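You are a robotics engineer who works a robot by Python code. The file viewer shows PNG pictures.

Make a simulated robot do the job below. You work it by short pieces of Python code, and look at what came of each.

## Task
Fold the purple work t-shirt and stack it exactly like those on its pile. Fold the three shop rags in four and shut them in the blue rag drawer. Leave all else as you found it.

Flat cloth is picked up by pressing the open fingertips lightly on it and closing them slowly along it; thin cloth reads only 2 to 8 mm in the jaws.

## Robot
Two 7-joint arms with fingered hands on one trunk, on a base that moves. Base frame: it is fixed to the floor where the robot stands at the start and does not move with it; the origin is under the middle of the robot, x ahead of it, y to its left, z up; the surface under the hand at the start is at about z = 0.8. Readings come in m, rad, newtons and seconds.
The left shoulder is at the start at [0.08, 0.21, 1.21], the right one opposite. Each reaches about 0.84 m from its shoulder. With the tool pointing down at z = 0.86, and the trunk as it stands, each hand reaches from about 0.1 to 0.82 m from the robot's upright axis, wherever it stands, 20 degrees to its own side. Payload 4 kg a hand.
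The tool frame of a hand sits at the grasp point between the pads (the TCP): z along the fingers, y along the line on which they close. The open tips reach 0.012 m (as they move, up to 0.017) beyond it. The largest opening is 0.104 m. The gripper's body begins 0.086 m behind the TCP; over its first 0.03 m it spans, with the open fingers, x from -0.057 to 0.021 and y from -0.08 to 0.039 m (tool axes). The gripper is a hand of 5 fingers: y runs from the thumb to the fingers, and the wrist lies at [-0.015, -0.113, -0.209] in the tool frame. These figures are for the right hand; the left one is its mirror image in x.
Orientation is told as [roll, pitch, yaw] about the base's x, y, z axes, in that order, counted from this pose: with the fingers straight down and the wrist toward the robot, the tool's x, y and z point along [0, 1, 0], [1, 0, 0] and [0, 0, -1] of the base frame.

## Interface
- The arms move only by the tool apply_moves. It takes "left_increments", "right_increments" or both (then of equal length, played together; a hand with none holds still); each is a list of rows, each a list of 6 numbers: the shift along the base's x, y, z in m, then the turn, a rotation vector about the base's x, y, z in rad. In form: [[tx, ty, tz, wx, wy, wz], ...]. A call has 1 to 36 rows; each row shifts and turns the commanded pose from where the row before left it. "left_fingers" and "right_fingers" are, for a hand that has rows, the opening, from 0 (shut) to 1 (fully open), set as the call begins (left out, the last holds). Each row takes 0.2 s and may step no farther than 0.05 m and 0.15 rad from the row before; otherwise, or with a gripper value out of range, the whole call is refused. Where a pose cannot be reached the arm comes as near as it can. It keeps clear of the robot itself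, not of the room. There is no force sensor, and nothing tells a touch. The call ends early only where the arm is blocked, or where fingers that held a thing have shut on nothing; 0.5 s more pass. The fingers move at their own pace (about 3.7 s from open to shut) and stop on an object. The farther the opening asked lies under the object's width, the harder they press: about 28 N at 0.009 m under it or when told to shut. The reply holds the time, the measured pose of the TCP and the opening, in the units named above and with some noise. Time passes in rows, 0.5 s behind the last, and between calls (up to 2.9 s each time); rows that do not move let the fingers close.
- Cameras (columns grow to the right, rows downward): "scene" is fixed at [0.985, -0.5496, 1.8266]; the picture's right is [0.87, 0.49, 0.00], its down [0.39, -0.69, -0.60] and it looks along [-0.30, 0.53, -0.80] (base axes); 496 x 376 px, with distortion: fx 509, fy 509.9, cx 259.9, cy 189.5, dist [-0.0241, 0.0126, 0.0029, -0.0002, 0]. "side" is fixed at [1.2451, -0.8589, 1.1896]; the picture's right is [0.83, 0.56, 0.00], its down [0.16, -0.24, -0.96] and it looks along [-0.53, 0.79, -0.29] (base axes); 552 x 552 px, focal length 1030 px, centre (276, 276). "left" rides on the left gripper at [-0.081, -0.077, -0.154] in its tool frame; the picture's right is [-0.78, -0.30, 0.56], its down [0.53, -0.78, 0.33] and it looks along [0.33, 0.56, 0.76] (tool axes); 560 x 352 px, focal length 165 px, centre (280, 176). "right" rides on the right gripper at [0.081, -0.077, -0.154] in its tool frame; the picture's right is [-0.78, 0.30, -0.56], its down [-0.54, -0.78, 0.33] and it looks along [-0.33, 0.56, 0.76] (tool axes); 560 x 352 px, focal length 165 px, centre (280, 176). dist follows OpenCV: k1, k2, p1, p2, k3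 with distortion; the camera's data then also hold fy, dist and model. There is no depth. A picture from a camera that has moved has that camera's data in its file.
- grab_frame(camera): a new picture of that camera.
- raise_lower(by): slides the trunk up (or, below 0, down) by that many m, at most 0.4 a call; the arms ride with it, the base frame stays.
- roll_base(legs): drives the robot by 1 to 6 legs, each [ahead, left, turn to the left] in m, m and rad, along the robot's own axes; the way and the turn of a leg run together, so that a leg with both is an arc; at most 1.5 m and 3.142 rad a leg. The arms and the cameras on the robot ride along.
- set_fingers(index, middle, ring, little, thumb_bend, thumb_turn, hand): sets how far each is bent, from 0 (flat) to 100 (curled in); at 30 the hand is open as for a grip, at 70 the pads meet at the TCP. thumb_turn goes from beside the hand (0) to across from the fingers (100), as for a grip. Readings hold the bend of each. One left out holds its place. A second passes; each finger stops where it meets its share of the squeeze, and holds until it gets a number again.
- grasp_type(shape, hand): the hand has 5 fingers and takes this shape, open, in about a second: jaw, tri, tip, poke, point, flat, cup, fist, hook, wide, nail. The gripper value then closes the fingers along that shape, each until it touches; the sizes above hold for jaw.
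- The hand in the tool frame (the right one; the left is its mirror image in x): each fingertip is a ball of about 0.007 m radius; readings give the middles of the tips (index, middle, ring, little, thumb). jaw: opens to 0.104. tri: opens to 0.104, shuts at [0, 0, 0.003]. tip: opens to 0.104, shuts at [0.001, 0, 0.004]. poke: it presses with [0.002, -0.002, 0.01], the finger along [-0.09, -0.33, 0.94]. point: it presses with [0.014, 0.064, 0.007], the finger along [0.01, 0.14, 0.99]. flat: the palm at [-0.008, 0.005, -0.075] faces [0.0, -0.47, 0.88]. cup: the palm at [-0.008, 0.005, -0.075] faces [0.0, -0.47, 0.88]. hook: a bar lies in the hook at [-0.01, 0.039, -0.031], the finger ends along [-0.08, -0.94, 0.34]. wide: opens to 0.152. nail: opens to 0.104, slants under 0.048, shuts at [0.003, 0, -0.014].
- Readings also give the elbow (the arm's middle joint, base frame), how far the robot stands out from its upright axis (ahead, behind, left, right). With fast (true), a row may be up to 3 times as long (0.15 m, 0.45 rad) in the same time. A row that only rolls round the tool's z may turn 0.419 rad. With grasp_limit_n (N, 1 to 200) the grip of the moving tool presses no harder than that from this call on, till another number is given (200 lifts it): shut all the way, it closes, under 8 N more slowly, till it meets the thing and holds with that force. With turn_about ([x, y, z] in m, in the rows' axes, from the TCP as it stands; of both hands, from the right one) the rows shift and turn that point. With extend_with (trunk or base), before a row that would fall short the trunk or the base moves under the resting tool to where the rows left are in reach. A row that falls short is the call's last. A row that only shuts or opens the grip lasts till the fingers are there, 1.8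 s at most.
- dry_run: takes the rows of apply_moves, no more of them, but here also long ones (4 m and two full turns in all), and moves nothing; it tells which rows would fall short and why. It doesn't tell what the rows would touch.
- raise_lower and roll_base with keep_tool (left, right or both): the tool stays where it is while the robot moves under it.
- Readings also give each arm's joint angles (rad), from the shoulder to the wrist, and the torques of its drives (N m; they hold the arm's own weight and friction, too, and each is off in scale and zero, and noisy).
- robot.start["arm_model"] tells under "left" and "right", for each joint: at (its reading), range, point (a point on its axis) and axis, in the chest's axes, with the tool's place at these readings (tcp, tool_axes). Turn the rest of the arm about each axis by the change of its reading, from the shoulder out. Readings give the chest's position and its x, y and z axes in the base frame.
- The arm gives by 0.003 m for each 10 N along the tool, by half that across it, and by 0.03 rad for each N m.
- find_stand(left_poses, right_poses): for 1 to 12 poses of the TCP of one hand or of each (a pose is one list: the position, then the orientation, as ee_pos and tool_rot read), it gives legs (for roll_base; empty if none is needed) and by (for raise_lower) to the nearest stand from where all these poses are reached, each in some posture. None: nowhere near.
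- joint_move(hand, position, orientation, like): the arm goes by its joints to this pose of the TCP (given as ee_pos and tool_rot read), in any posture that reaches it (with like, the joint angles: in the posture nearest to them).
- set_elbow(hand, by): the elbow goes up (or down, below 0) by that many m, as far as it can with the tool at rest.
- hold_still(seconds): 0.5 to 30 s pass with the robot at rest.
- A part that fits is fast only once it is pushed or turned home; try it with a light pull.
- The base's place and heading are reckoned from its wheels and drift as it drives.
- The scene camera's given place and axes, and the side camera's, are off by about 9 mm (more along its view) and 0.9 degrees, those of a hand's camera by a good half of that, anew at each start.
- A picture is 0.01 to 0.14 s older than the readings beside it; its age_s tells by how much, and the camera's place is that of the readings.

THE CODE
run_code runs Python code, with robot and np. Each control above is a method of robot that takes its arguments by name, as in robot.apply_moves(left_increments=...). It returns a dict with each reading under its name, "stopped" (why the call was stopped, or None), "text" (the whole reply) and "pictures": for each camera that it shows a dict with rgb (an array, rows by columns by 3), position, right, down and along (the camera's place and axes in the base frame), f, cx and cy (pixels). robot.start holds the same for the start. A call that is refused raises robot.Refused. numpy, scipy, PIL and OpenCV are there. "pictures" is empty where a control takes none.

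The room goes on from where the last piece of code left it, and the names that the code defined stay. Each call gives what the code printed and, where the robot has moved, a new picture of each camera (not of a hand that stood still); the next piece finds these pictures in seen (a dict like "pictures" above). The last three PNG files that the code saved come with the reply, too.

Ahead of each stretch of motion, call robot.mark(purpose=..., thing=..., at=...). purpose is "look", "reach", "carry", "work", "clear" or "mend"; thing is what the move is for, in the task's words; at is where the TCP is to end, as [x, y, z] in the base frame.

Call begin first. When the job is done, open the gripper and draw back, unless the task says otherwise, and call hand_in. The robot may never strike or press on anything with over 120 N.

Request:
begin()

```text
The code runs in /workdir/runs/start0.
clock: 0.0
left_ee_pos: [0.4148, 0.2002, 0.9896]
left_tool_rot: [0.002, 0.0, 0.0]
left_finger_gap: 0.1037
left_shape: jaw
left_bend: [30.0, 30.0, 30.0, 30.0, 30.0, 97.0]
left_fingertips: [[-0.0059, 0.0582, 0.0033], [0.011, 0.0593, 0.0041], [0.0283, 0.0599, 0.0008], [0.0433, 0.0583, -0.0184], [0.0004, -0.0591, 0.0025]]
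left_joint angles: [-1.058, 1.037, 1.353, 2.262, -0.696, -1.686, -0.892]
left_joint torques: [0.0, 4.84, -4.28, 2.37, 0.98, 0.67, -0.08]
left_elbow: [0.189, -0.023, 1.054]
right_ee_pos: [0.4341, -0.1589, 0.9547]
right_tool_rot: [0.002, 0.002, 0.0]
right_finger_gap: 0.1037
right_shape: jaw
right_bend: [30.0, 30.0, 30.0, 30.0, 30.0, 97.0]
right_fingertips: [[0.0065, 0.0587, 0.003], [-0.0107, 0.0589, 0.0038], [-0.0281, 0.0592, -0.0005], [-0.0433, 0.0567, -0.0187], [0.0008, -0.0586, 0.0016]]
right_joint angles: [0.908, 0.78, -1.326, 2.168, 0.419, -1.714, 0.777]
right_joint torques: [0.14, 4.76, 3.61, 2.87, -0.44, 0.71, 0.1]
right_elbow: [0.192, -0.385, 0.993]
trunk travel left (down, up): [-0.585, 0.255]
robot x, y, heading: [0.0021, 0.0012, -0.004]
stands out: [0.51, 0.27, 0.3, 0.46]
chest position: [0.0025, -0.001, 1.2097]
chest axes: [[1.0, 0.0, -0.0021], [0.0, 1.0, 0.0008], [0.0021, -0.0008, 1.0]]
at 0 s; pictures: scene, right, left, side
```

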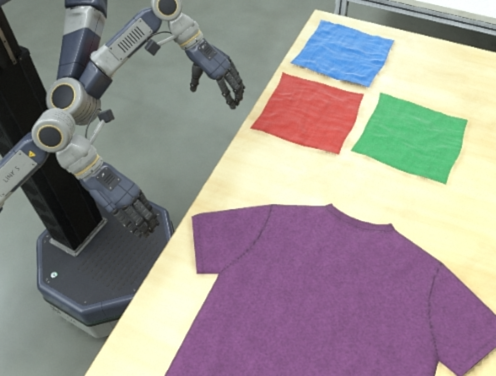

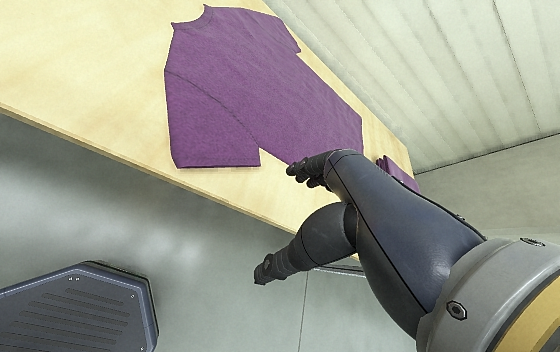

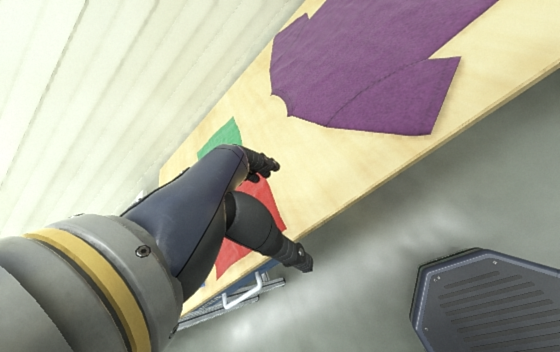

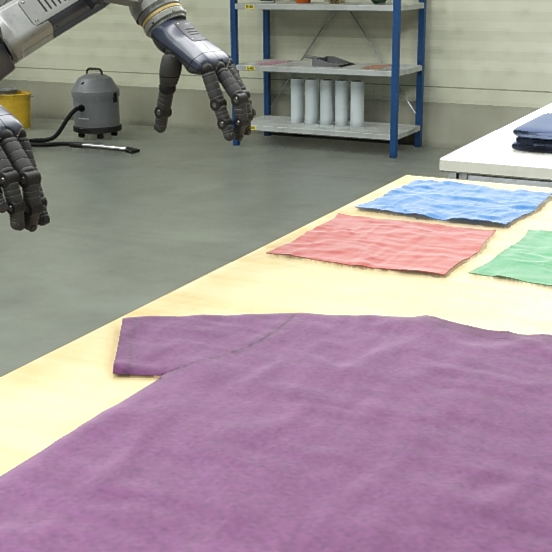

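```python
import numpy as np, cv2, os
from PIL import Image
print(robot.start.keys())
for k,v in robot.start['pictures'].items():
    print(k, {kk:(vv if kk!='rgb' else vv.shape) for kk,vv in v.items()})
print(robot.start['arm_model'])
def save(img,name,s=2):
    im=Image.fromarray(np.asarray(img).astype(np.uint8))
    im=im.resize((int(im.width*s),int(im.height*s)),Image.LANCZOS); im.save(name)
P0=robot.start['pictures']
save(P0['scene']['rgb'],'a.png',3)
save(P0['right']['rgb'],'b.png',3)
save(P0['left']['rgb'],'c.png',3)
print(os.getcwd())
```

```text
dict_keys(['stopped', 'text', 'clock', 'left_ee_pos', 'left_tool_rot', 'left_finger_gap', 'left_shape', 'left_bend', 'left_fingertips', 'left_joint angles', 'left_joint torques', 'left_elbow', 'right_ee_pos', 'right_tool_rot', 'right_finger_gap', 'right_shape', 'right_bend', 'right_fingertips', 'right_joint angles', 'right_joint torques', 'right_elbow', 'trunk travel left (down, up)', 'robot x, y, heading', 'stands out', 'chest position', 'chest axes', 'pictures', 'arm_model'])
scene {'position': array([ 0.985 , -0.5496,  1.8266]), 'right': array([0.8712, 0.4909, 0.    ]), 'down': array([ 0.3914, -0.6946, -0.6037]), 'along': array([-0.2963,  0.5259, -0.7972]), 'f': 509.0, 'cx': 259.9, 'cy': 189.5, 'fy': 509.9, 'dist': array([-0.0241,  0.0126,  0.0029, -0.0002,  0.    ]), 'model': 'radial', 'age_s': 0.06, 'rgb': (376, 496, 3)}
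right {'position': array([ 0.358 , -0.0779,  1.1093]), 'right': array([ 0.2982, -0.7765,  0.5551]), 'down': array([-0.7764, -0.5356, -0.3321]), 'along': array([ 0.5552, -0.332 , -0.7626]), 'f': 164.8, 'cx': 280.0, 'cy': 176.0, 'age_s': 0.025, 'rgb': (352, 560, 3)}
left {'position': array([0.3371, 0.1187, 1.1435]), 'right': array([-0.2946, -0.7759, -0.5579]), 'down': array([-0.7776,  0.534 , -0.3319]), 'along': array([ 0.5554,  0.336 , -0.7607]), 'f': 164.8, 'cx': 280.0, 'cy': 176.0, 'age_s': 0.034, 'rgb': (352, 560, 3)}
side {'position': array([ 1.2451, -0.8589,  1.1896]), 'right': array([0.831 , 0.5562, 0.    ]), 'down': array([ 0.1627, -0.243 , -0.9563]), 'along': array([-0.5319,  0.7947, -0.2925]), 'f': 1030.0, 'cx': 276.0, 'cy': 276.0, 'age_s': 0.039, 'rgb': (552, 552, 3)}
{'left': {'at': [-1.05837, 1.03742, 1.3528, 2.26264, -0.69621, -1.68564, -0.89239], 'range': [[-1.8675, 1.8675], [-1.15192, 2.16421], [-2.56563, 2.56563], [0.03491, 2.56563], [-2.86234, 2.86234], [-2.00713, 2.00713], [-3.00197, 3.00197]], 'point': [[0.0773, 0.211, 0.0701], [0.0775, 0.211, 0.0001], [0.1156, 0.1434, -0.0455], [0.1864, -0.022, -0.1558], [0.2092, 0.059, -0.1054], [0.2962, 0.2169, -0.0099], [0.3386, 0.2169, -0.0656]], 'axis': [[-0.0021, 0.0008, 1.0], [-0.8716, -0.4903, -0.0014], [-0.4232, 0.7509, 0.507], [0.0531, -0.5381, 0.8412], [-0.4265, -0.7739, -0.4681], [0.6199, -0.627, 0.4718], [-0.6055, 0.0003, 0.7958]], 'slides': [False, False, False, False, False, False, False], 'tcp': [0.4107, 0.2018, -0.2186], 'tool_axes': [[-0.0003, 1.0, -0.0006], [1.0, 0.0003, 0.0046], [0.0046, -0.0006, -1.0]]}, 'right': {'at': [0.9074, 0.77946, -1.32715, 2.1677, 0.41958, -1.71479, 0.77685], 'range': [[-1.8675, 1.8675], [-1.15192, 2.16421], [-2.56563, 2.56563], [0.03491, 2.56563], [-2.86234, 2.86234], [-2.00713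, 2.00713], [-3.00197, 3.00197]], 'point': [[0.0773, -0.209, 0.0704], [0.0775, -0.209, 0.0004], [0.1166, -0.2589, -0.0635], [0.1904, -0.3846, -0.216], [0.2191, -0.314, -0.1543], [0.316, -0.1724, -0.044], [0.3583, -0.1724, -0.0998]], 'axis': [[0.0021, -0.0008, -1.0], [-0.7879, -0.6158, -0.0012], [0.4343, -0.5544, -0.71], [0.2336, -0.6919, 0.6832], [0.4754, 0.6942, 0.5404], [0.5589, -0.7127, 0.4238], [0.6042, -0.0001, -0.7968]], 'slides': [False, False, False, False, False, False, False], 'tcp': [0.4301, -0.1574, -0.2529], 'tool_axes': [[-0.0004, 1.0, -0.0004], [1.0, 0.0004, 0.003], [0.003, -0.0004, -1.0]]}}
/workdir/runs/start0
at 0 s; pictures: a.png, b.png, c.png
```

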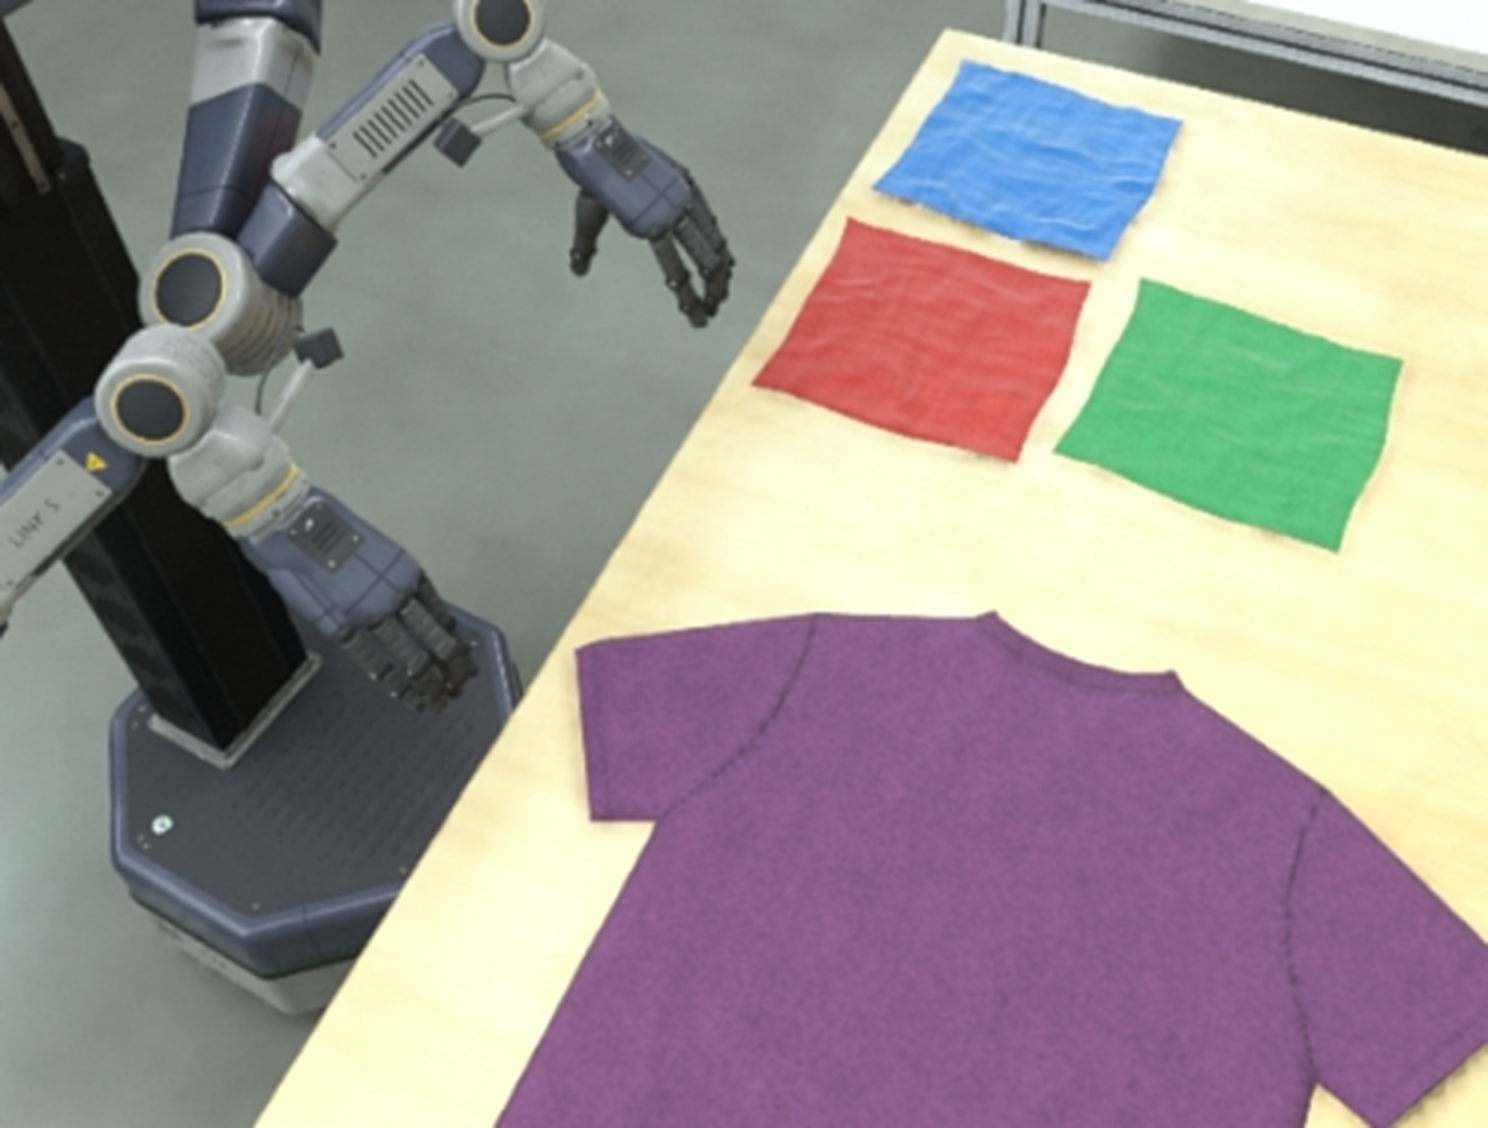

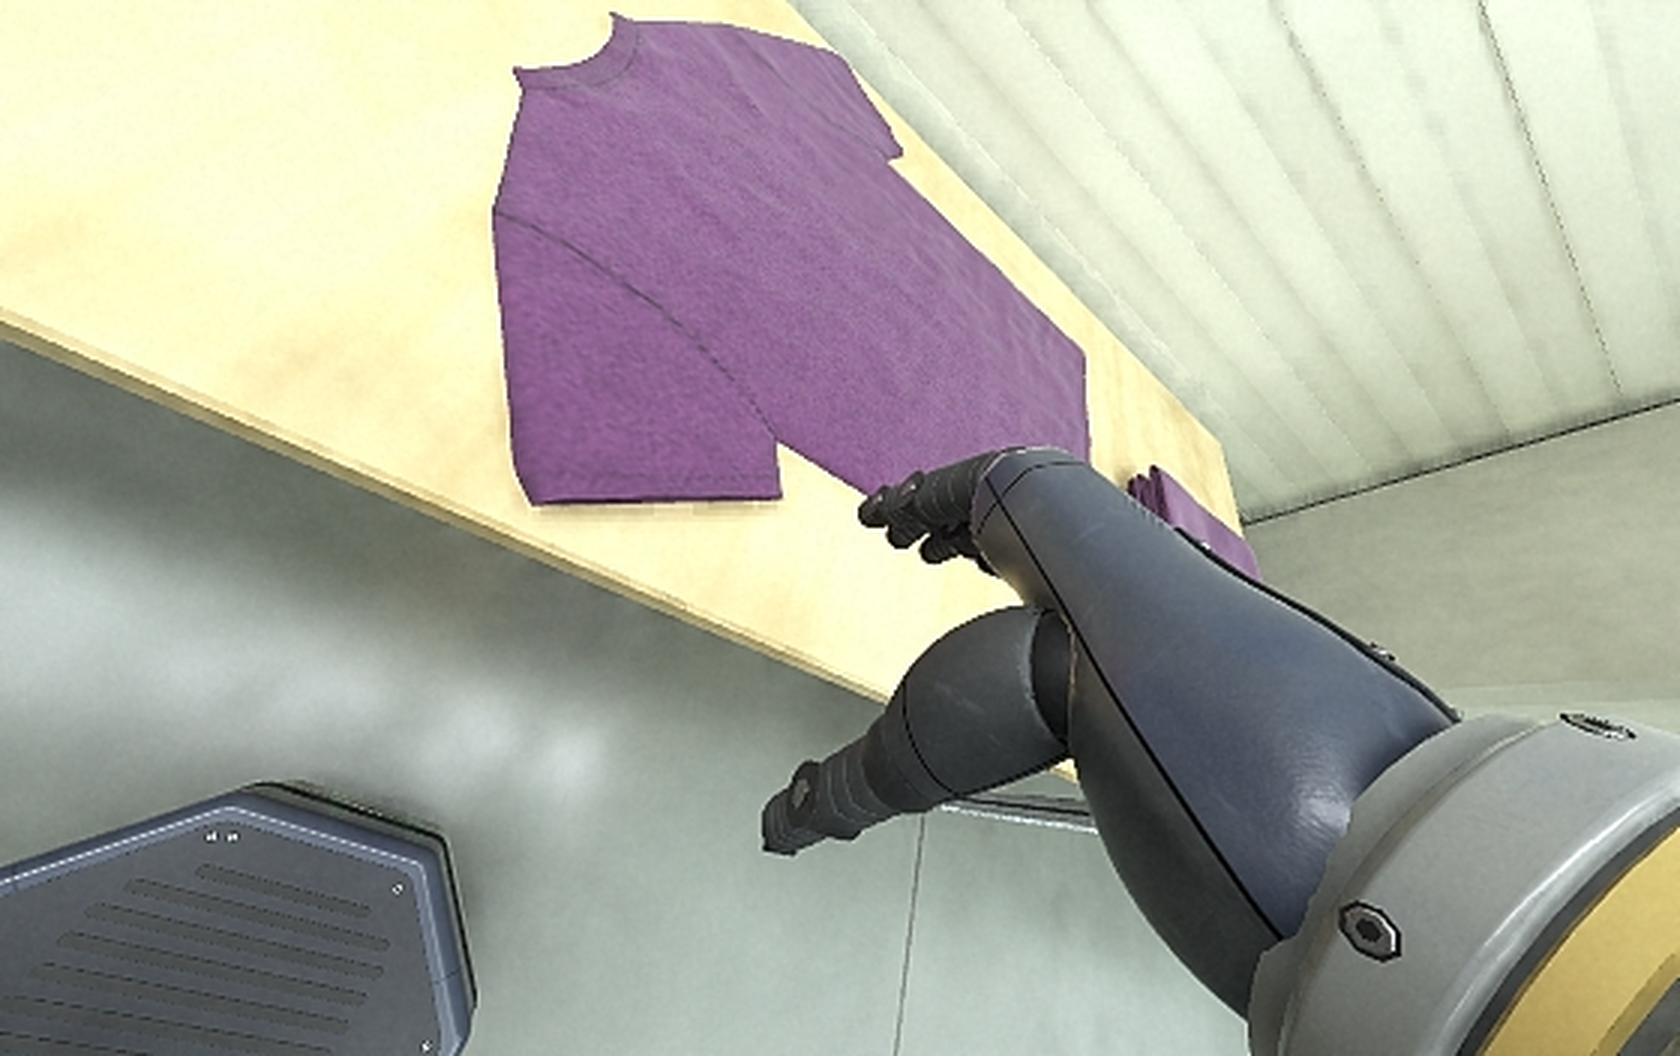

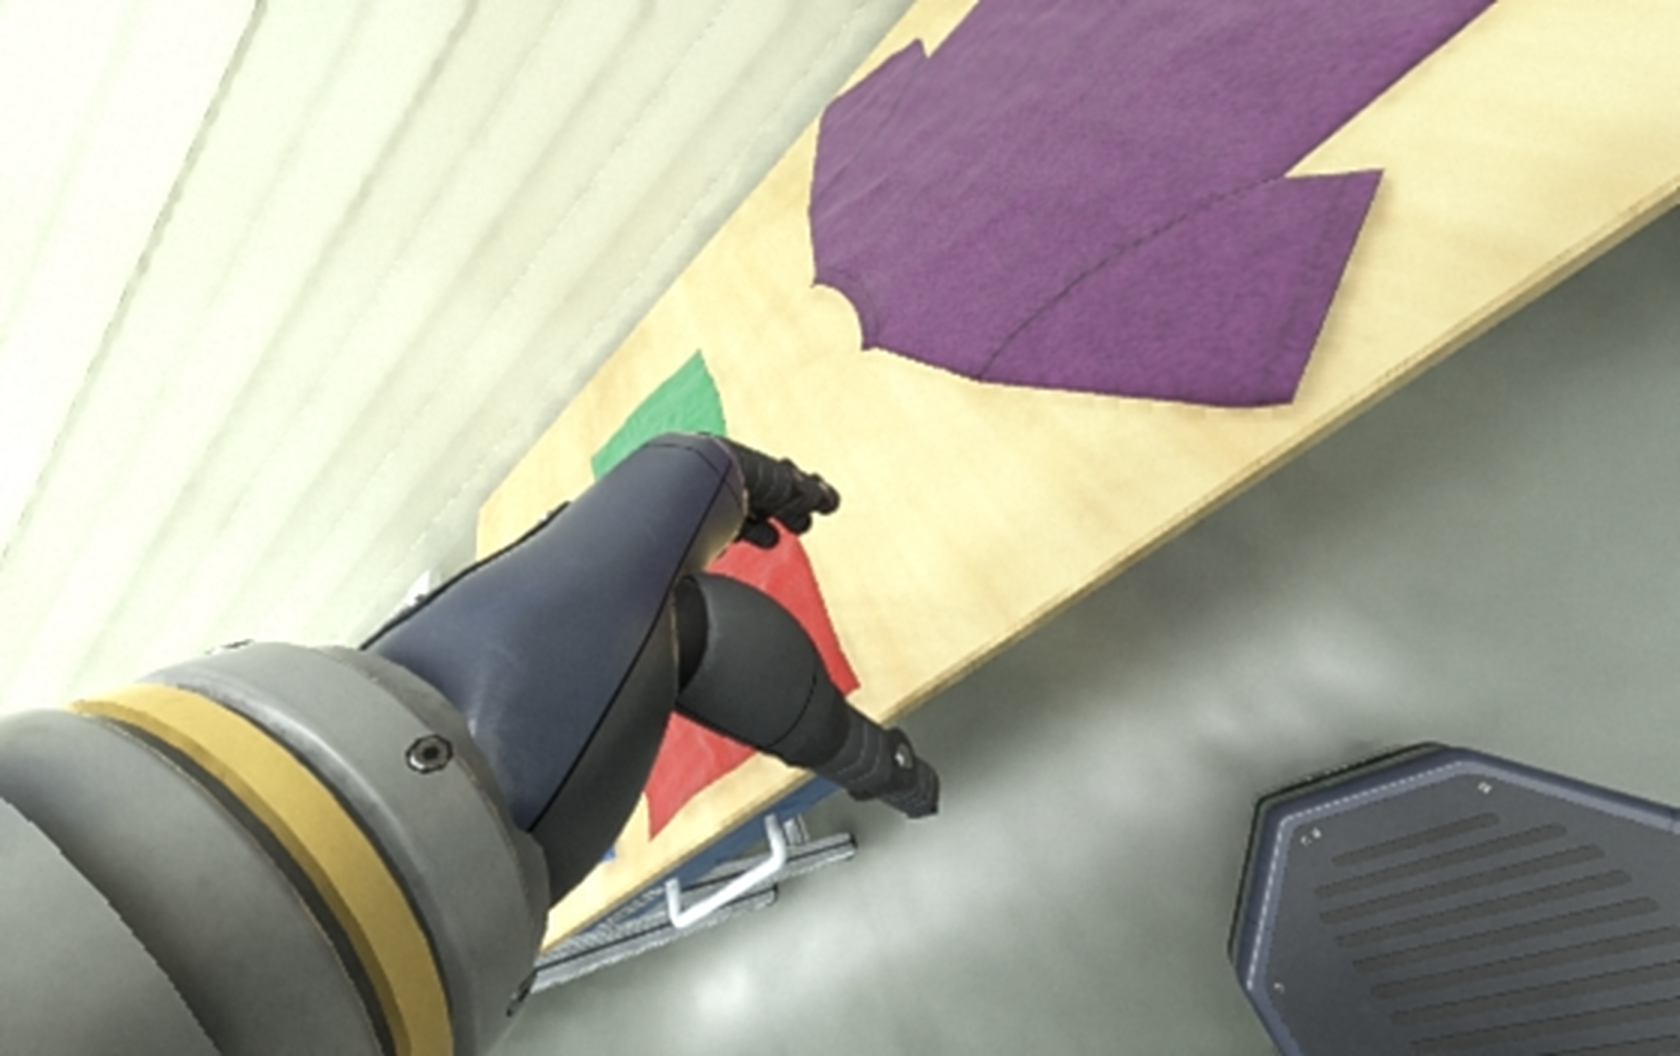

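```python
from scipy.spatial.transform import Rotation as Rot
def proj(c,P):
    P=np.asarray(P,float); d=P-c['position']
    z=d@c['along']; x=(d@c['right'])/z; y=(d@c['down'])/z
    if 'dist' in c:
        k1,k2,p1,p2,k3=c['dist']; r2=x*x+y*y; s=1+k1*r2+k2*r2**2+k3*r2**3
        x,y=x*s+2*p1*x*y+p2*(r2+2*x*x), y*s+p1*(r2+2*y*y)+2*p2*x*y
    u=c['cx']+c['f']*x; v=c['cy']+c.get('fy',c['f'])*y
    u=np.where(z>0.01,u,-1e4); v=np.where(z>0.01,v,-1e4)
    return np.stack([u,v],-1)
def ray(c,u,v):
    x=(u-c['cx'])/c['f']; y=(v-c['cy'])/c.get('fy',c['f'])
    if 'dist' in c:
        p=cv2.undistortPoints(np.array([[[x,y]]],float),np.eye(3),np.array(c['dist']))[0,0]; x,y=p
    d=c['along']+x*c['right']+y*c['down']; return d/np.linalg.norm(d)
def hit(c,u,v,z=0.8):
    d=ray(c,u,v); t=(z-c['position'][2])/d[2]; return c['position']+t*d
def tri(obs):
    A=np.zeros((3,3));b=np.zeros(3)
    for c,u,v in obs:
        d=ray(c,u,v);M=np.eye(3)-np.outer(d,d);A+=M;b+=M@c['position']
    p=np.linalg.solve(A,b)
    return p,[np.round(proj(c,p)-[u,v],1) for c,u,v in obs]
def ortho(c,xr=(0.3,1.5),yr=(-1.4,1.1),z=0.8,res=0.002,grid=0.1,name=None):
    xs=np.arange(xr[1],xr[0],-res); ys=np.arange(yr[1],yr[0],-res)
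    X,Y=np.meshgrid(xs,ys,indexing='ij')
    uv=proj(c,np.stack([X,Y,np.full_like(X,z)],-1)).astype(np.float32)
    im=cv2.remap(np.ascontiguousarray(c['rgb']).astype(np.uint8),uv[...,0]-0.5,uv[...,1]-0.5,cv2.INTER_CUBIC)
    if grid:
        ov=im.copy()
        for x in np.arange(np.ceil(xr[0]/grid)*grid,xr[1],grid):
            r=int(round((xr[1]-x)/res)); cv2.line(ov,(0,r),(im.shape[1],r),(0,255,255),1); cv2.putText(im,'%.2f'%x,(2,r-2),0,0.45,(255,0,0),1);cv2.putText(ov,'%.2f'%x,(2,r-2),0,0.45,(255,0,0),1)
        for y in np.arange(np.ceil(yr[0]/grid)*grid,yr[1],grid):
            q=int(round((yr[1]-y)/res)); cv2.line(ov,(q,0),(q,im.shape[0]),(0,255,255),1); cv2.putText(im,'%.2f'%y,(q+1,12),0,0.4,(255,0,0),1);cv2.putText(ov,'%.2f'%y,(q+1,12),0,0.4,(255,0,0),1)
        im=cv2.addWeighted(im,0.65,ov,0.35,0)
    if name: Image.fromarray(im).save(name)
    return im
ortho(P0['scene'],res=0.0016,name='a.png');ortho(P0['right'],res=0.0016,name='b.png');ortho(P0['left'],res=0.0016,name='c.png')
S,R,L,D=P0['scene'],P0['right'],P0['left'],P0['side']
print('sleeve lo',tri([(S,591/3,820/3),(R,781/3,498/3),(L,1383/3,170/3),(D,113,374)]))
print('sleeve hi',tri([(S,577/3,651/3),(R,533/3,503/3),(L,1294/3,403/3),(D,123,319)]))
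print('armpit',tri([(S,656/3,821/3),(R,778/3,441/3),(L,1284/3,177/3),(D,161,377)]))
print('collar n',tri([(S,995/3,611/3),(R,515/3,68/3),(L,864/3,349/3),(D,428,316)]))
print('collar f',tri([(S,1173/3,671/3),(R,613/3,13/3),(L,814/3,284/3)]))
print('red',tri([(S,752/3,383/3),(L,860/3,686/3),(D,267,253)]))
print('red',tri([(S,849/3,218/3),(L,651/3,840/3),(D,339,213)]))
```

```text
sleeve lo (array([ 0.58379495, -0.15506786,  0.79491107]), [array([-6.2,  1.3]), array([-0.3, -2.5]), array([-3.4,  1.2]), array([4.4, 1.1])])
sleeve hi (array([ 0.48283754, -0.02689804,  0.79237948]), [array([-6.2, -1. ]), array([ 2.4, -2.3]), array([-4.8,  0.6]), array([4.4, 3.7])])
armpit (array([ 0.62768703, -0.13149142,  0.79395629]), [array([-5.8,  1.6]), array([-0.7, -1.7]), array([-2.3,  0.1]), array([5.7, 0.9])])
collar n (array([0.77079999, 0.17702862, 0.79578093]), [array([-3.5, -0.6]), array([1.4, 1.7]), array([-1.4, -0.2]), array([5.5, 1.3])])
collar f (array([0.92810475, 0.19208561, 0.79599409]), [array([-1. ,  1.1]), array([0.1, 0.7]), array([-1.3, -0.1])])
red (array([0.45824355, 0.30877357, 0.78979484]), [array([-4.1, -0.8]), array([-0.8, -1.3]), array([5.9, 2.3])])
red (array([0.4245111 , 0.56741983, 0.790975  ]), [array([-3.8, -2.3]), array([ 0.5, -2.2]), array([5. , 2.6])])
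at 0 s; pictures: a.png, b.png, c.png
```

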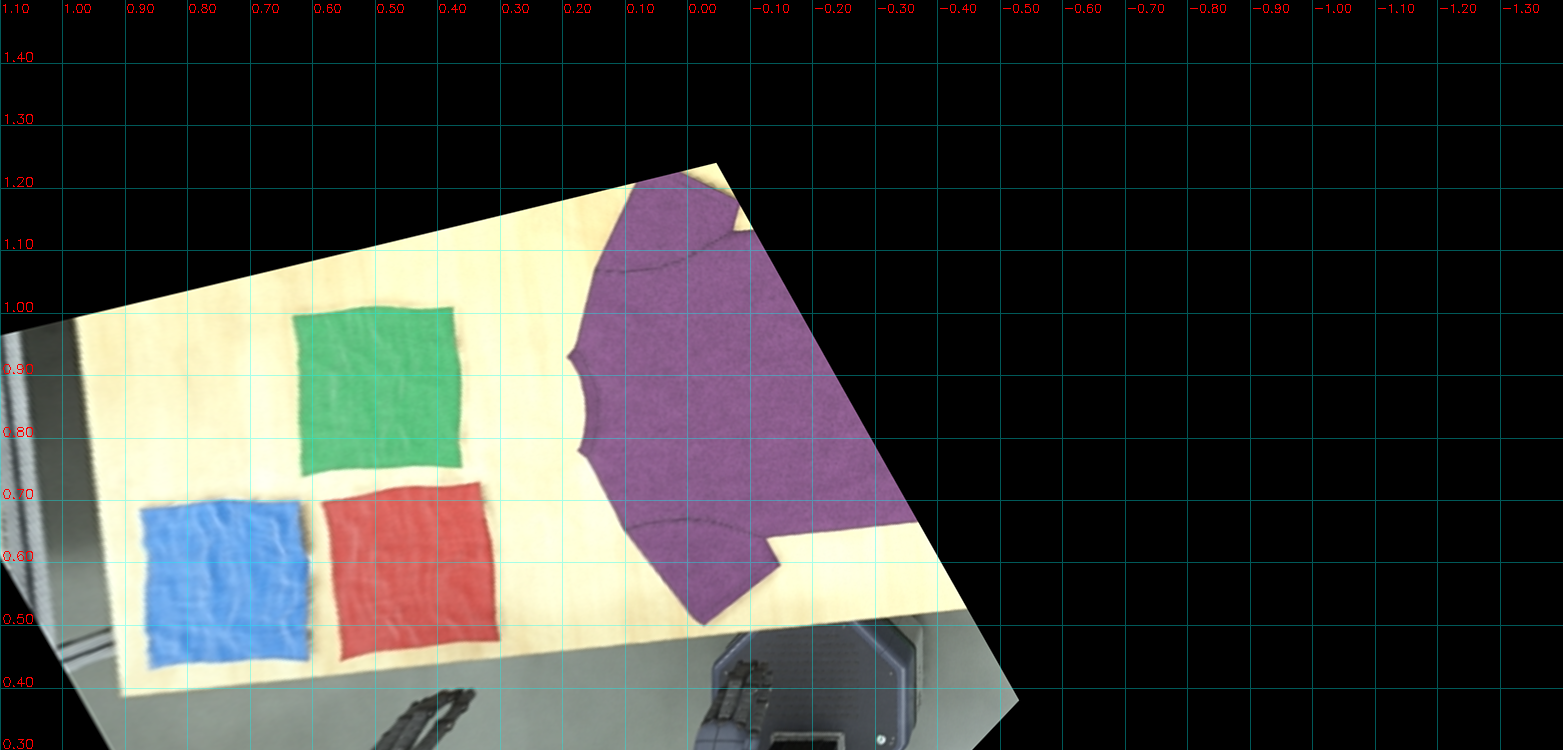

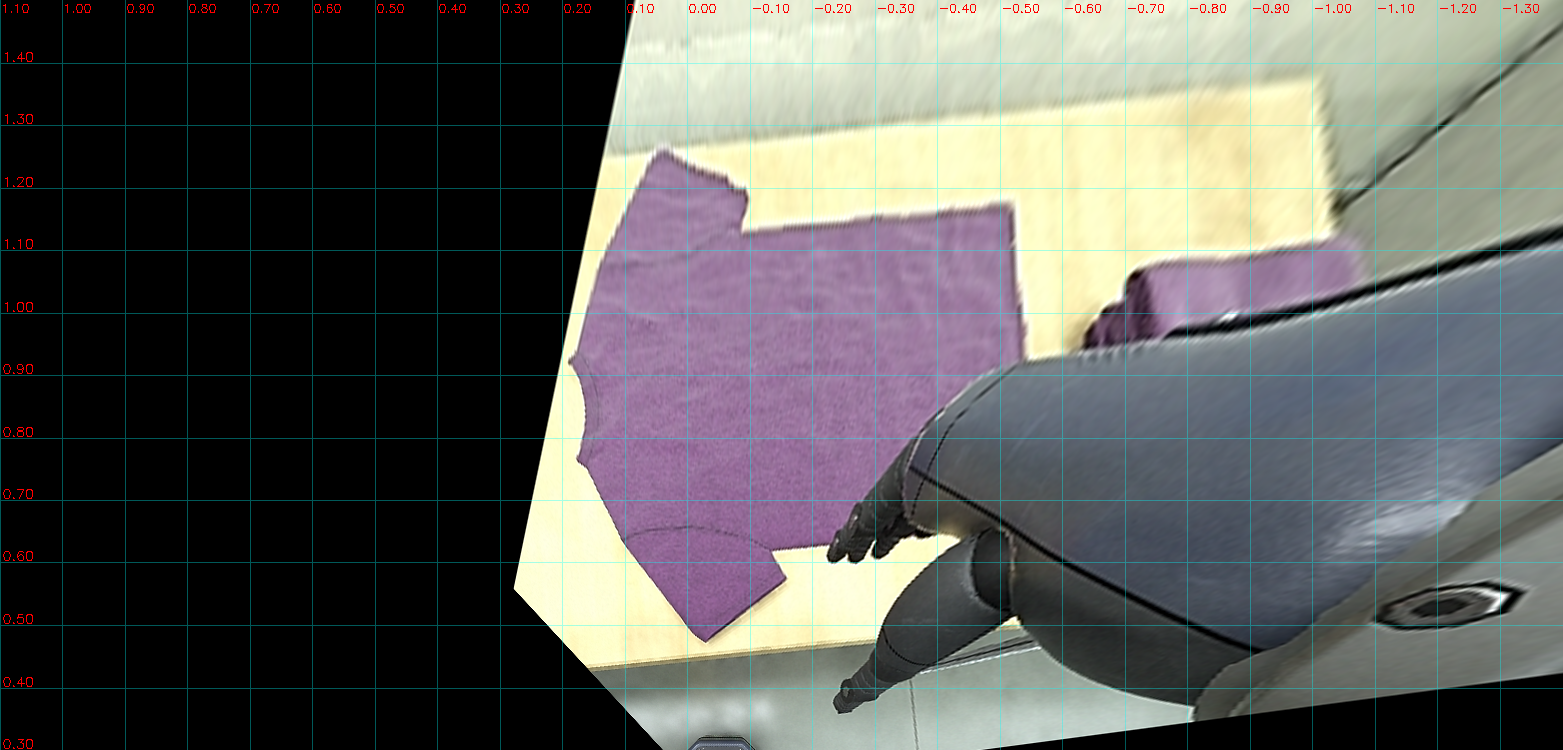

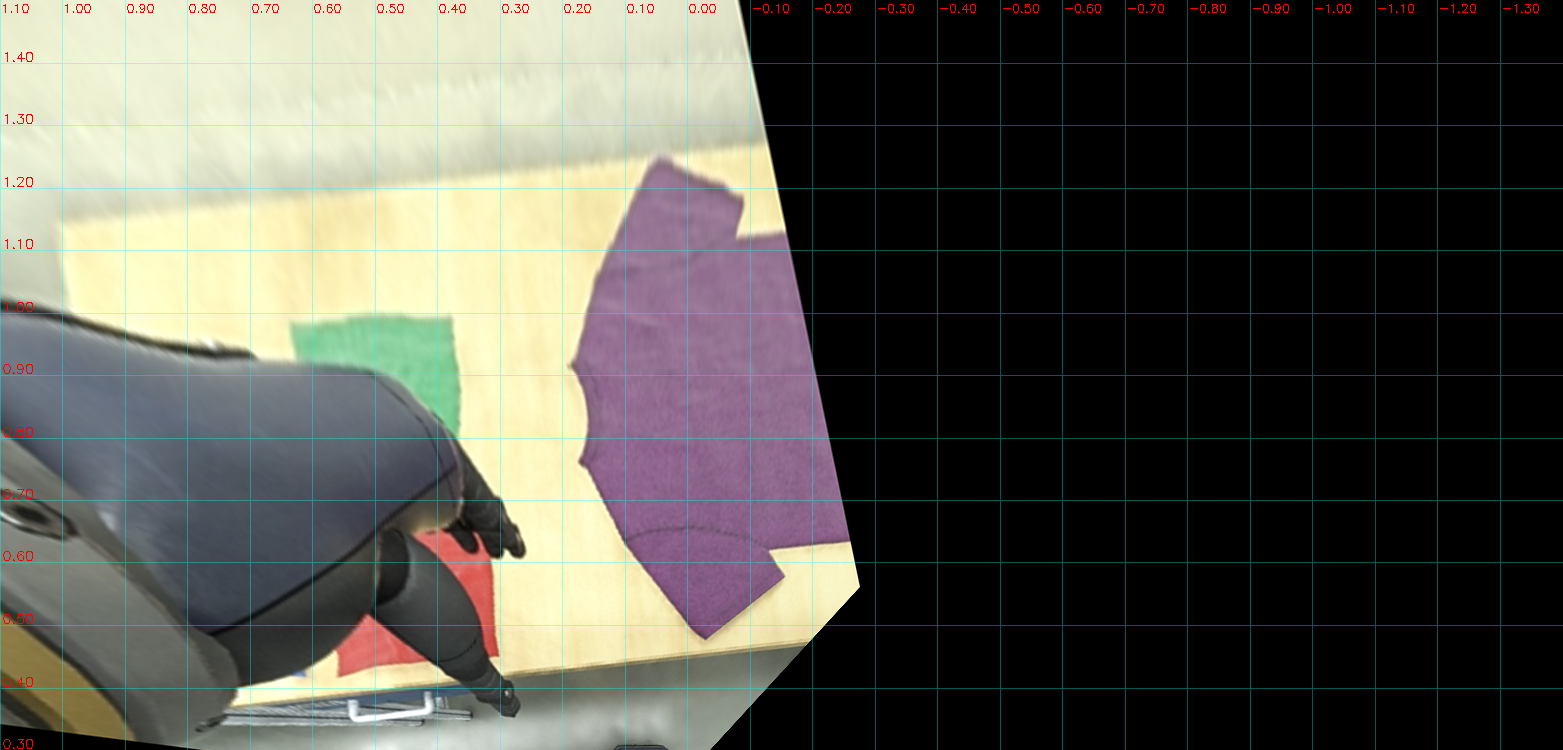

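```python
for p in [(940,800),(1100,830),(1245,522),(1680,400),(922,815),(897,1056)]:
    print('R floor',p,hit(R,p[0]/3,p[1]/3,0).round(3))
for p in [(855,845),(775,895),(540,990),(800,820)]:
    print('L floor',p,hit(L,p[0]/3,p[1]/3,0).round(3))
for p in [(260,783),(442,835),(477,1000)]:
    print('R base',p,[hit(R,p[0]/3,p[1]/3,z).round(3) for z in (0.1,0.2,0.3)])
print(tri([(R,397/3,888/3),(L,1483/3,788/3)]),tri([(R,220/3,836/3),(L,1312/3,836/3)]))
print(tri([(R,397/3,888/3),(L,1312/3,836/3)]),tri([(R,220/3,836/3),(L,1483/3,788/3)]))
def crop(img,x0,y0,x1,y1,name,s=6):
    save(np.asarray(img)[y0:y1,x0:x1],name,s)
crop(R['rgb'],350,130,450,230,'a.png',10)
crop(L['rgb'],160,240,320,350,'b.png',8)
save(D['rgb'],'c.png',2)
print([m for m in dir(robot) if not m.startswith('_')])
```

```text
R floor (940, 800) [ 0.609 -1.122  0.   ]
R floor (1100, 830) [ 0.75  -1.836  0.   ]
R floor (1245, 522) [ 3.311 -3.589  0.   ]
R floor (1680, 400) [-4.898  6.218  0.   ]
R floor (922, 815) [ 0.556 -1.069  0.   ]
R floor (897, 1056) [ 0.106 -1.124  0.   ]
L floor (855, 845) [0.392 0.875 0.   ]
L floor (775, 895) [0.358 1.141 0.   ]
L floor (540, 990) [0.349 2.158 0.   ]
L floor (800, 820) [0.488 1.015 0.   ]
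R base (260, 783) [array([0.234, 0.115, 0.1  ]), array([0.246, 0.096, 0.2  ]), array([0.258, 0.077, 0.3  ])]
R base (442, 835) [array([ 0.239, -0.106,  0.1  ]), array([ 0.251, -0.103,  0.2  ]), array([ 0.263, -0.1  ,  0.3  ])]
R base (477, 1000) [array([ 0.083, -0.263,  0.1  ]), array([ 0.11 , -0.245,  0.2  ]), array([ 0.138, -0.227,  0.3  ])]
(array([ 0.2057354 , -0.09181635,  0.2571745 ]), [array([ 0.9, -1.8]), array([2. , 1.5])]) (array([0.21155148, 0.07636715, 0.2787631 ]), [array([ 1.2, -1.7]), array([1.3, 1.3])])
(array([-0.05655536, -0.06160422, -1.36508935]), [array([-3. , -6.7]), array([10.1,  2.8])]) (array([0.27227038, 0.00498883, 0.65984781]), [array([-2.3,  2.9]), array([-2.7, -2.4])])
['Refused', 'start']
at 0 s; pictures: a.png, b.png, c.png
```

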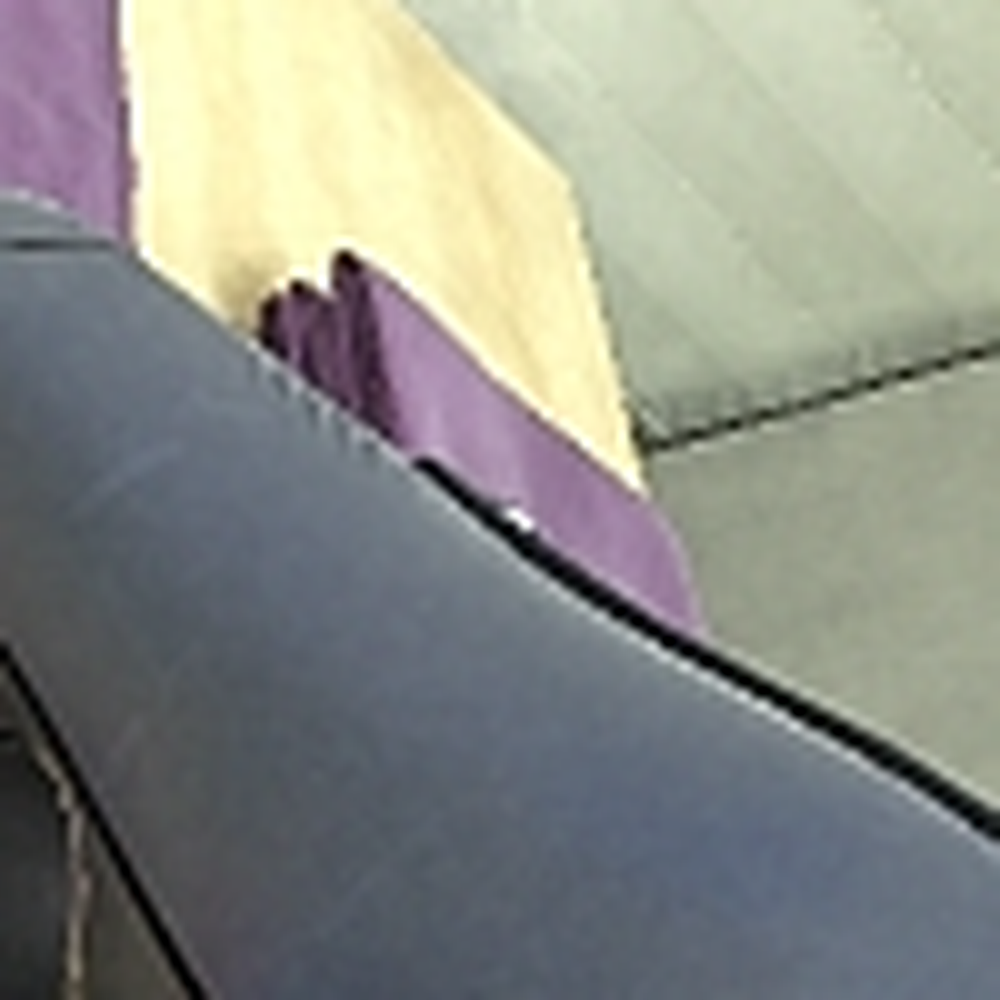

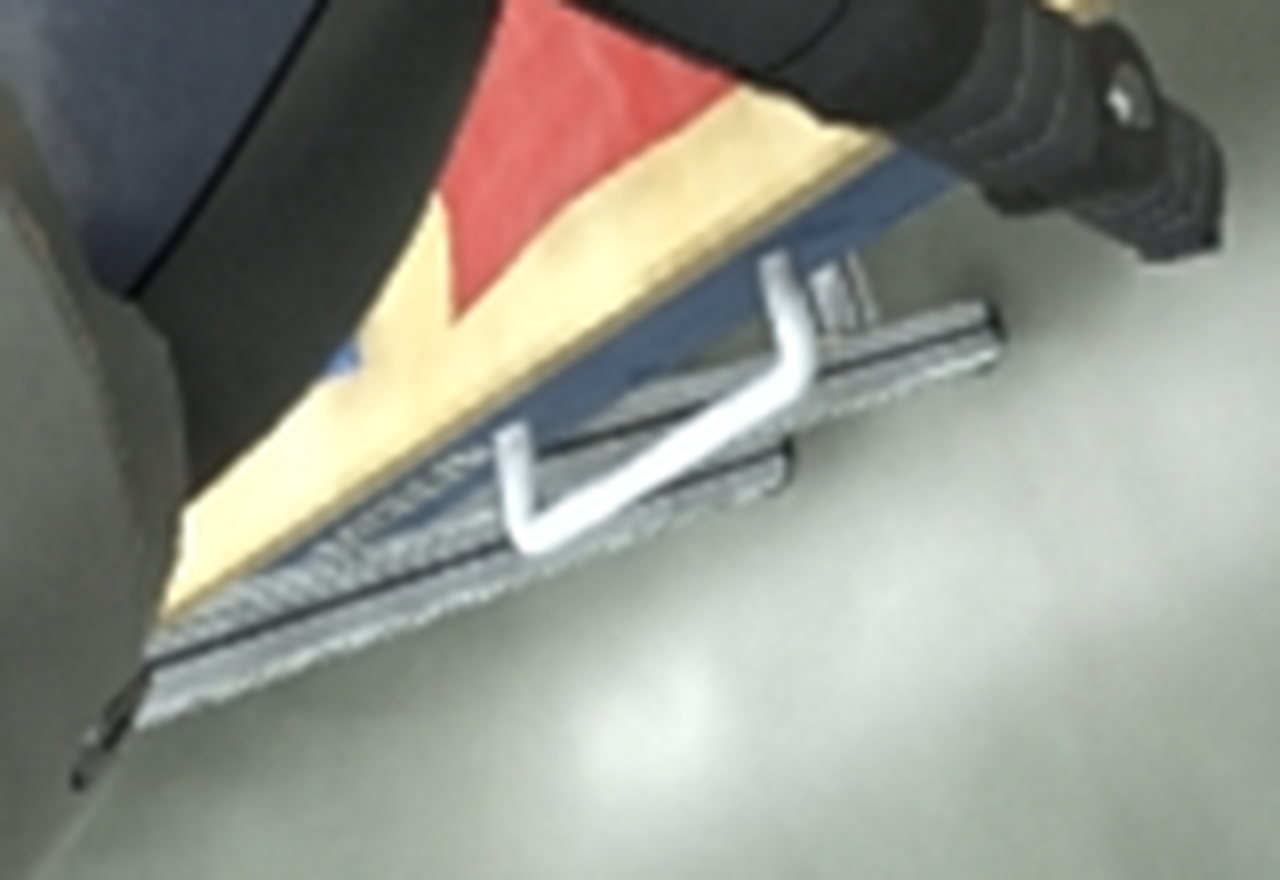

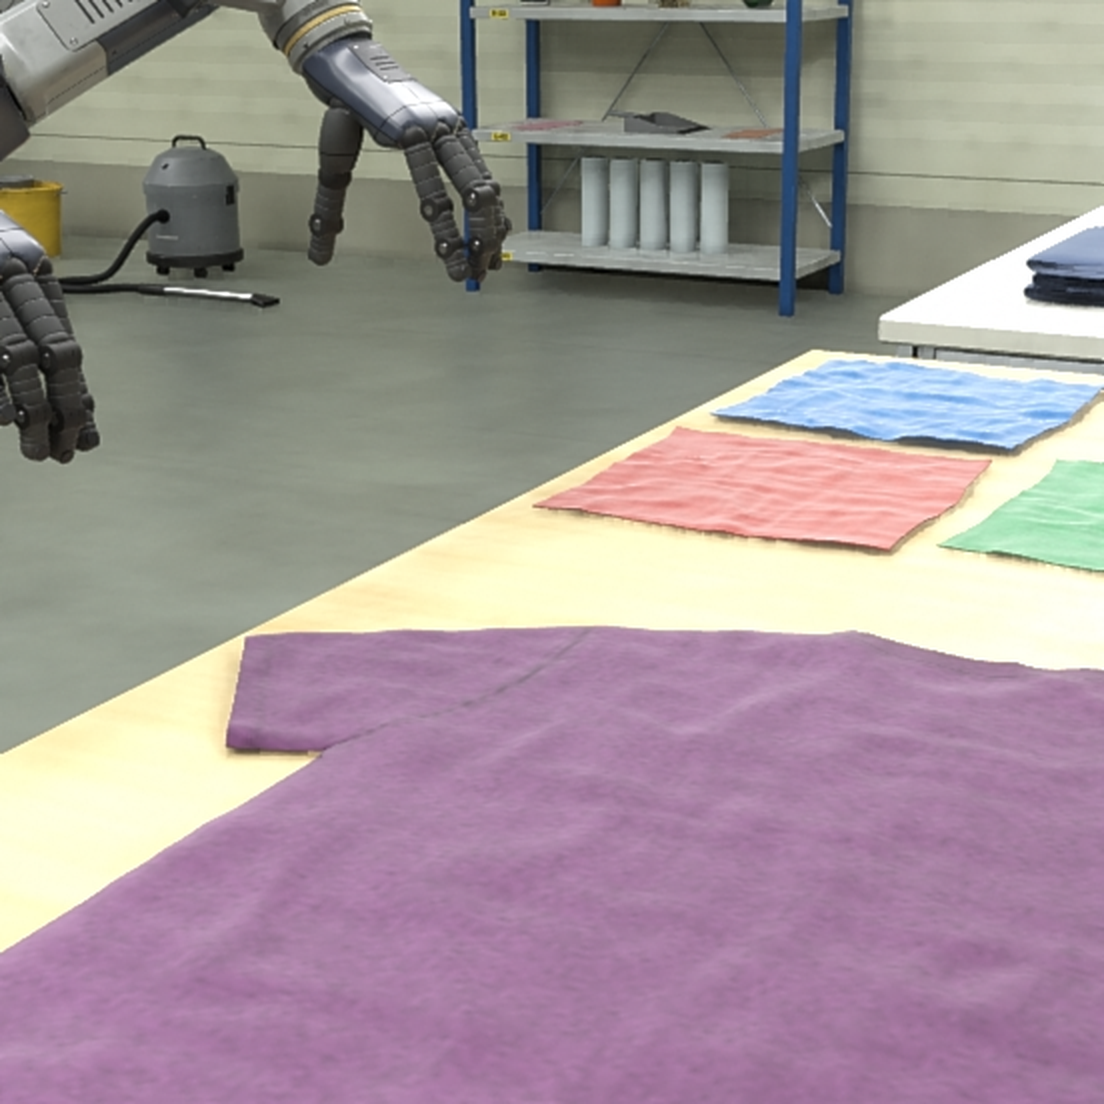

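```python
from scipy.optimize import least_squares
from scipy.spatial.transform import Slerp
AM=robot.start['arm_model']
R0=np.array([[0,1,0],[1,0,0],[0,0,-1]],float).T
def rpy2R(r): return Rot.from_euler('xyz',r).as_matrix()@R0
def R2rpy(M): return Rot.from_matrix(M@R0.T).as_euler('xyz')
def fk(h,q):
    m=AM[h]; Rm=np.eye(3); t=np.zeros(3); pts=[]
    for i in range(7):
        p=np.array(m['point'][i]); a=np.array(m['axis'][i]); a=a/np.linalg.norm(a)
        pts.append(Rm@p+t)
        Ri=Rot.from_rotvec(a*(q[i]-m['at'][i])).as_matrix()
        t=Rm@(p-Ri@p)+t; Rm=Rm@Ri
    return Rm@np.array(m['tcp'])+t, Rm@np.array(m['tool_axes']).T, np.array(pts)
def ik(h,p,Rt,q0,w=0.002):
    rg=np.array(AM[h]['range'])
    def f(q):
        a,b,_=fk(h,q); return np.r_[a-p,0.3*Rot.from_matrix(b@Rt.T).as_rotvec(),w*(q-q0)]
    s=least_squares(f,np.clip(q0,rg[:,0]+0.03,rg[:,1]-0.03),bounds=(rg[:,0]+0.02,rg[:,1]-0.02))
    return s.x,np.linalg.norm(s.fun[:6])
ST=dict(robot.start)
def upd(r):
    global ST
    for k,v in r.items():
        if k not in('pictures','text'): ST[k]=v
    return r
def show(r=None):
    s=ST
    print('t',s['clock'],'stopped',s.get('stopped'),'base',s['robot x, y, heading'],'chest',s['chest position'],'out',s['stands out'])
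    for h in('left','right'):
        print(h,'pos',s[h+'_ee_pos'],'uv',T(s[h+'_ee_pos']).round(4),'rot',s[h+'_tool_rot'],'gap',s[h+'_finger_gap'],'elb',s[h+'_elbow'],'\n   q',s[h+'_joint angles'],'tau',s[h+'_joint torques'])
# table edge direction
e1=hit(L,1680/3,183/3,0.793);e2=hit(L,545/3,942/3,0.793);e3=hit(R,0,307/3,0.793);e4=hit(R,890/3,692/3,0.793)
print(e1,e2,e3,e4,np.arctan2(e1[0]-e2[0],e2[1]-e1[1]),np.arctan2(e4[0]-e3[0],e3[1]-e4[1]))
TH=0.106
def B(p):
    p=np.asarray(p,float); c,s=np.cos(TH),np.sin(TH); return np.stack([c*p[...,0]-s*p[...,1],s*p[...,0]+c*p[...,1],p[...,2]],-1)
def T(p):
    p=np.asarray(p,float); c,s=np.cos(TH),np.sin(TH); return np.stack([c*p[...,0]+s*p[...,1],-s*p[...,0]+c*p[...,1],p[...,2]],-1)
print(T(e1),T(e2),T(e3),T(e4))
def camat(h,p,rpy):
    c0=P0[h]; Rs=rpy2R(robot.start[h+'_tool_rot']); ps=np.array(robot.start[h+'_ee_pos']); Rn=rpy2R(rpy); M=Rn@Rs.T
    c=dict(c0); c['position']=np.array(p)+M@(c0['position']-ps)
    for k in('right','down','along'): c[k]=M@c0[k]
    return c
for z in (0.84,0.85,0.86,0.87): print(z,T(hit(R,384.5,155.5,z)).round(3),T(hit(R,415,181,z)).round(3))
print(T(hit(R,376,163,0.795)).round(3))
box=B(np.array([[0.62,-0.68,0.85],[0.88,-0.68,0.85],[0.88,-1.0,0.85],[0.62,-1.0,0.85]]))
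ims=[]
for p,r in [((0.66,-0.86,1.02),(0,0,-0.8)),((0.62,-0.85,1.0),(0,-0.3,-0.6)),((0.62,-0.75,1.02),(0,-0.2,-1.0)),((0.66,-0.88,1.02),(-0.3,0,-0.3))]:
    c=camat('right',B(p),np.array(r)+[0,0,TH]); im=R['rgb'].copy()
    cv2.polylines(im,[proj(c,box).astype(np.int32)],True,(255,0,0),2); ims.append(im)
Image.fromarray(np.vstack([np.hstack(ims[:2]),np.hstack(ims[2:])])).save('a.png')
qR=np.array(ST['right_joint angles']); qL=np.array(ST['left_joint angles'])
print(fk('left',qR*[-1,1,-1,1,-1,1,-1])[0],fk('right',qR)[0],fk('left',qR*[-1,1,-1,1,-1,1,-1])[2][3],fk('right',qR)[2][3])
print(fk('left',qR*[-1,1,1,1,1,1,1])[0])
print(fk('left',np.zeros(7)),fk('right',np.zeros(7)))
```

```text
[ 0.47888855 -0.20283106  0.793     ] [0.37684998 0.73758147 0.793     ] [0.43835161 0.17125828 0.793     ] [ 0.48497105 -0.30572393  0.793     ] 0.1080812214547167 0.09742888153945933
[ 0.45474082 -0.2523598   0.793     ] [0.45277212 0.69357028 0.793     ] [0.45401065 0.12391874 0.793     ] [ 0.44990295 -0.3553187   0.793     ]
0.84 [ 0.899 -0.73   0.84 ] [ 0.913 -1.014  0.84 ]
0.85 [ 0.879 -0.707  0.85 ] [ 0.892 -0.981  0.85 ]
0.86 [ 0.858 -0.684  0.86 ] [ 0.871 -0.947  0.86 ]
0.87 [ 0.838 -0.661  0.87 ] [ 0.85  -0.914  0.87 ]
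[ 0.886 -0.74   0.795]
[ 0.4305943   0.23221202 -0.25269461] [ 0.43058266 -0.15778696 -0.25237372] [ 0.19036494  0.03524351 -0.21627827] [ 0.19036115 -0.38474372 -0.21590361]
[-0.05749238 -0.1187911  -0.2533817 ]
(array([ 0.04403801,  0.19533168, -0.83549331]), array([[ 3.57859343e-04,  7.99906884e-01, -6.00141956e-01],
       [ 9.99999791e-01, -8.05196891e-04, -4.74614939e-04],
       [-8.60101733e-04, -6.00141298e-01, -7.99906824e-01]]), array([[ 7.73000000e-02,  2.11000000e-01,  7.01000000e-02],
       [ 7.74241785e-02,  2.11017649e-01,  9.98266558e-05],
       [ 7.76457101e-02,  2.10942054e-01, -8.99039244e-02],
       [ 5.80580016e-02,  2.10797113e-01, -3.00028151e-01],
       [ 7.83563124e-02,  2.10696116e-01, -3.95991521e-01],
       [ 7.87854470e-02,  2.10550878e-01, -6.00004890e-01],
       [ 7.89621373e-02,  2.10491356e-01, -6.70006428e-01]])) (array([ 0.04394412, -0.19466006, -0.83507486]), array([[ 2.58485408e-05,  7.99899980e-01, -6.00141096e-01],
       [ 9.99999771e-01, -5.51176720e-04, -6.91167147e-04],
       [-8.81960402e-04, -6.00140715e-01, -7.99899586e-01]]), array([[ 7.73000000e-02, -2.09000000e-01,  7.04000000e-02],
       [ 7.74355147e-02, -2.08979757e-01,  3.99848386e-04],
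       [ 7.76281533e-02, -2.09046550e-01, -8.96111978e-02],
       [ 5.80474902e-02, -2.09251542e-01, -2.99658182e-01],
       [ 7.82190724e-02, -2.09342435e-01, -3.95616710e-01],
       [ 7.87349033e-02, -2.09495999e-01, -5.99592126e-01],
       [ 7.88804403e-02, -2.09547557e-01, -6.69612881e-01]]))
at 0 s; pictures: a.png
```

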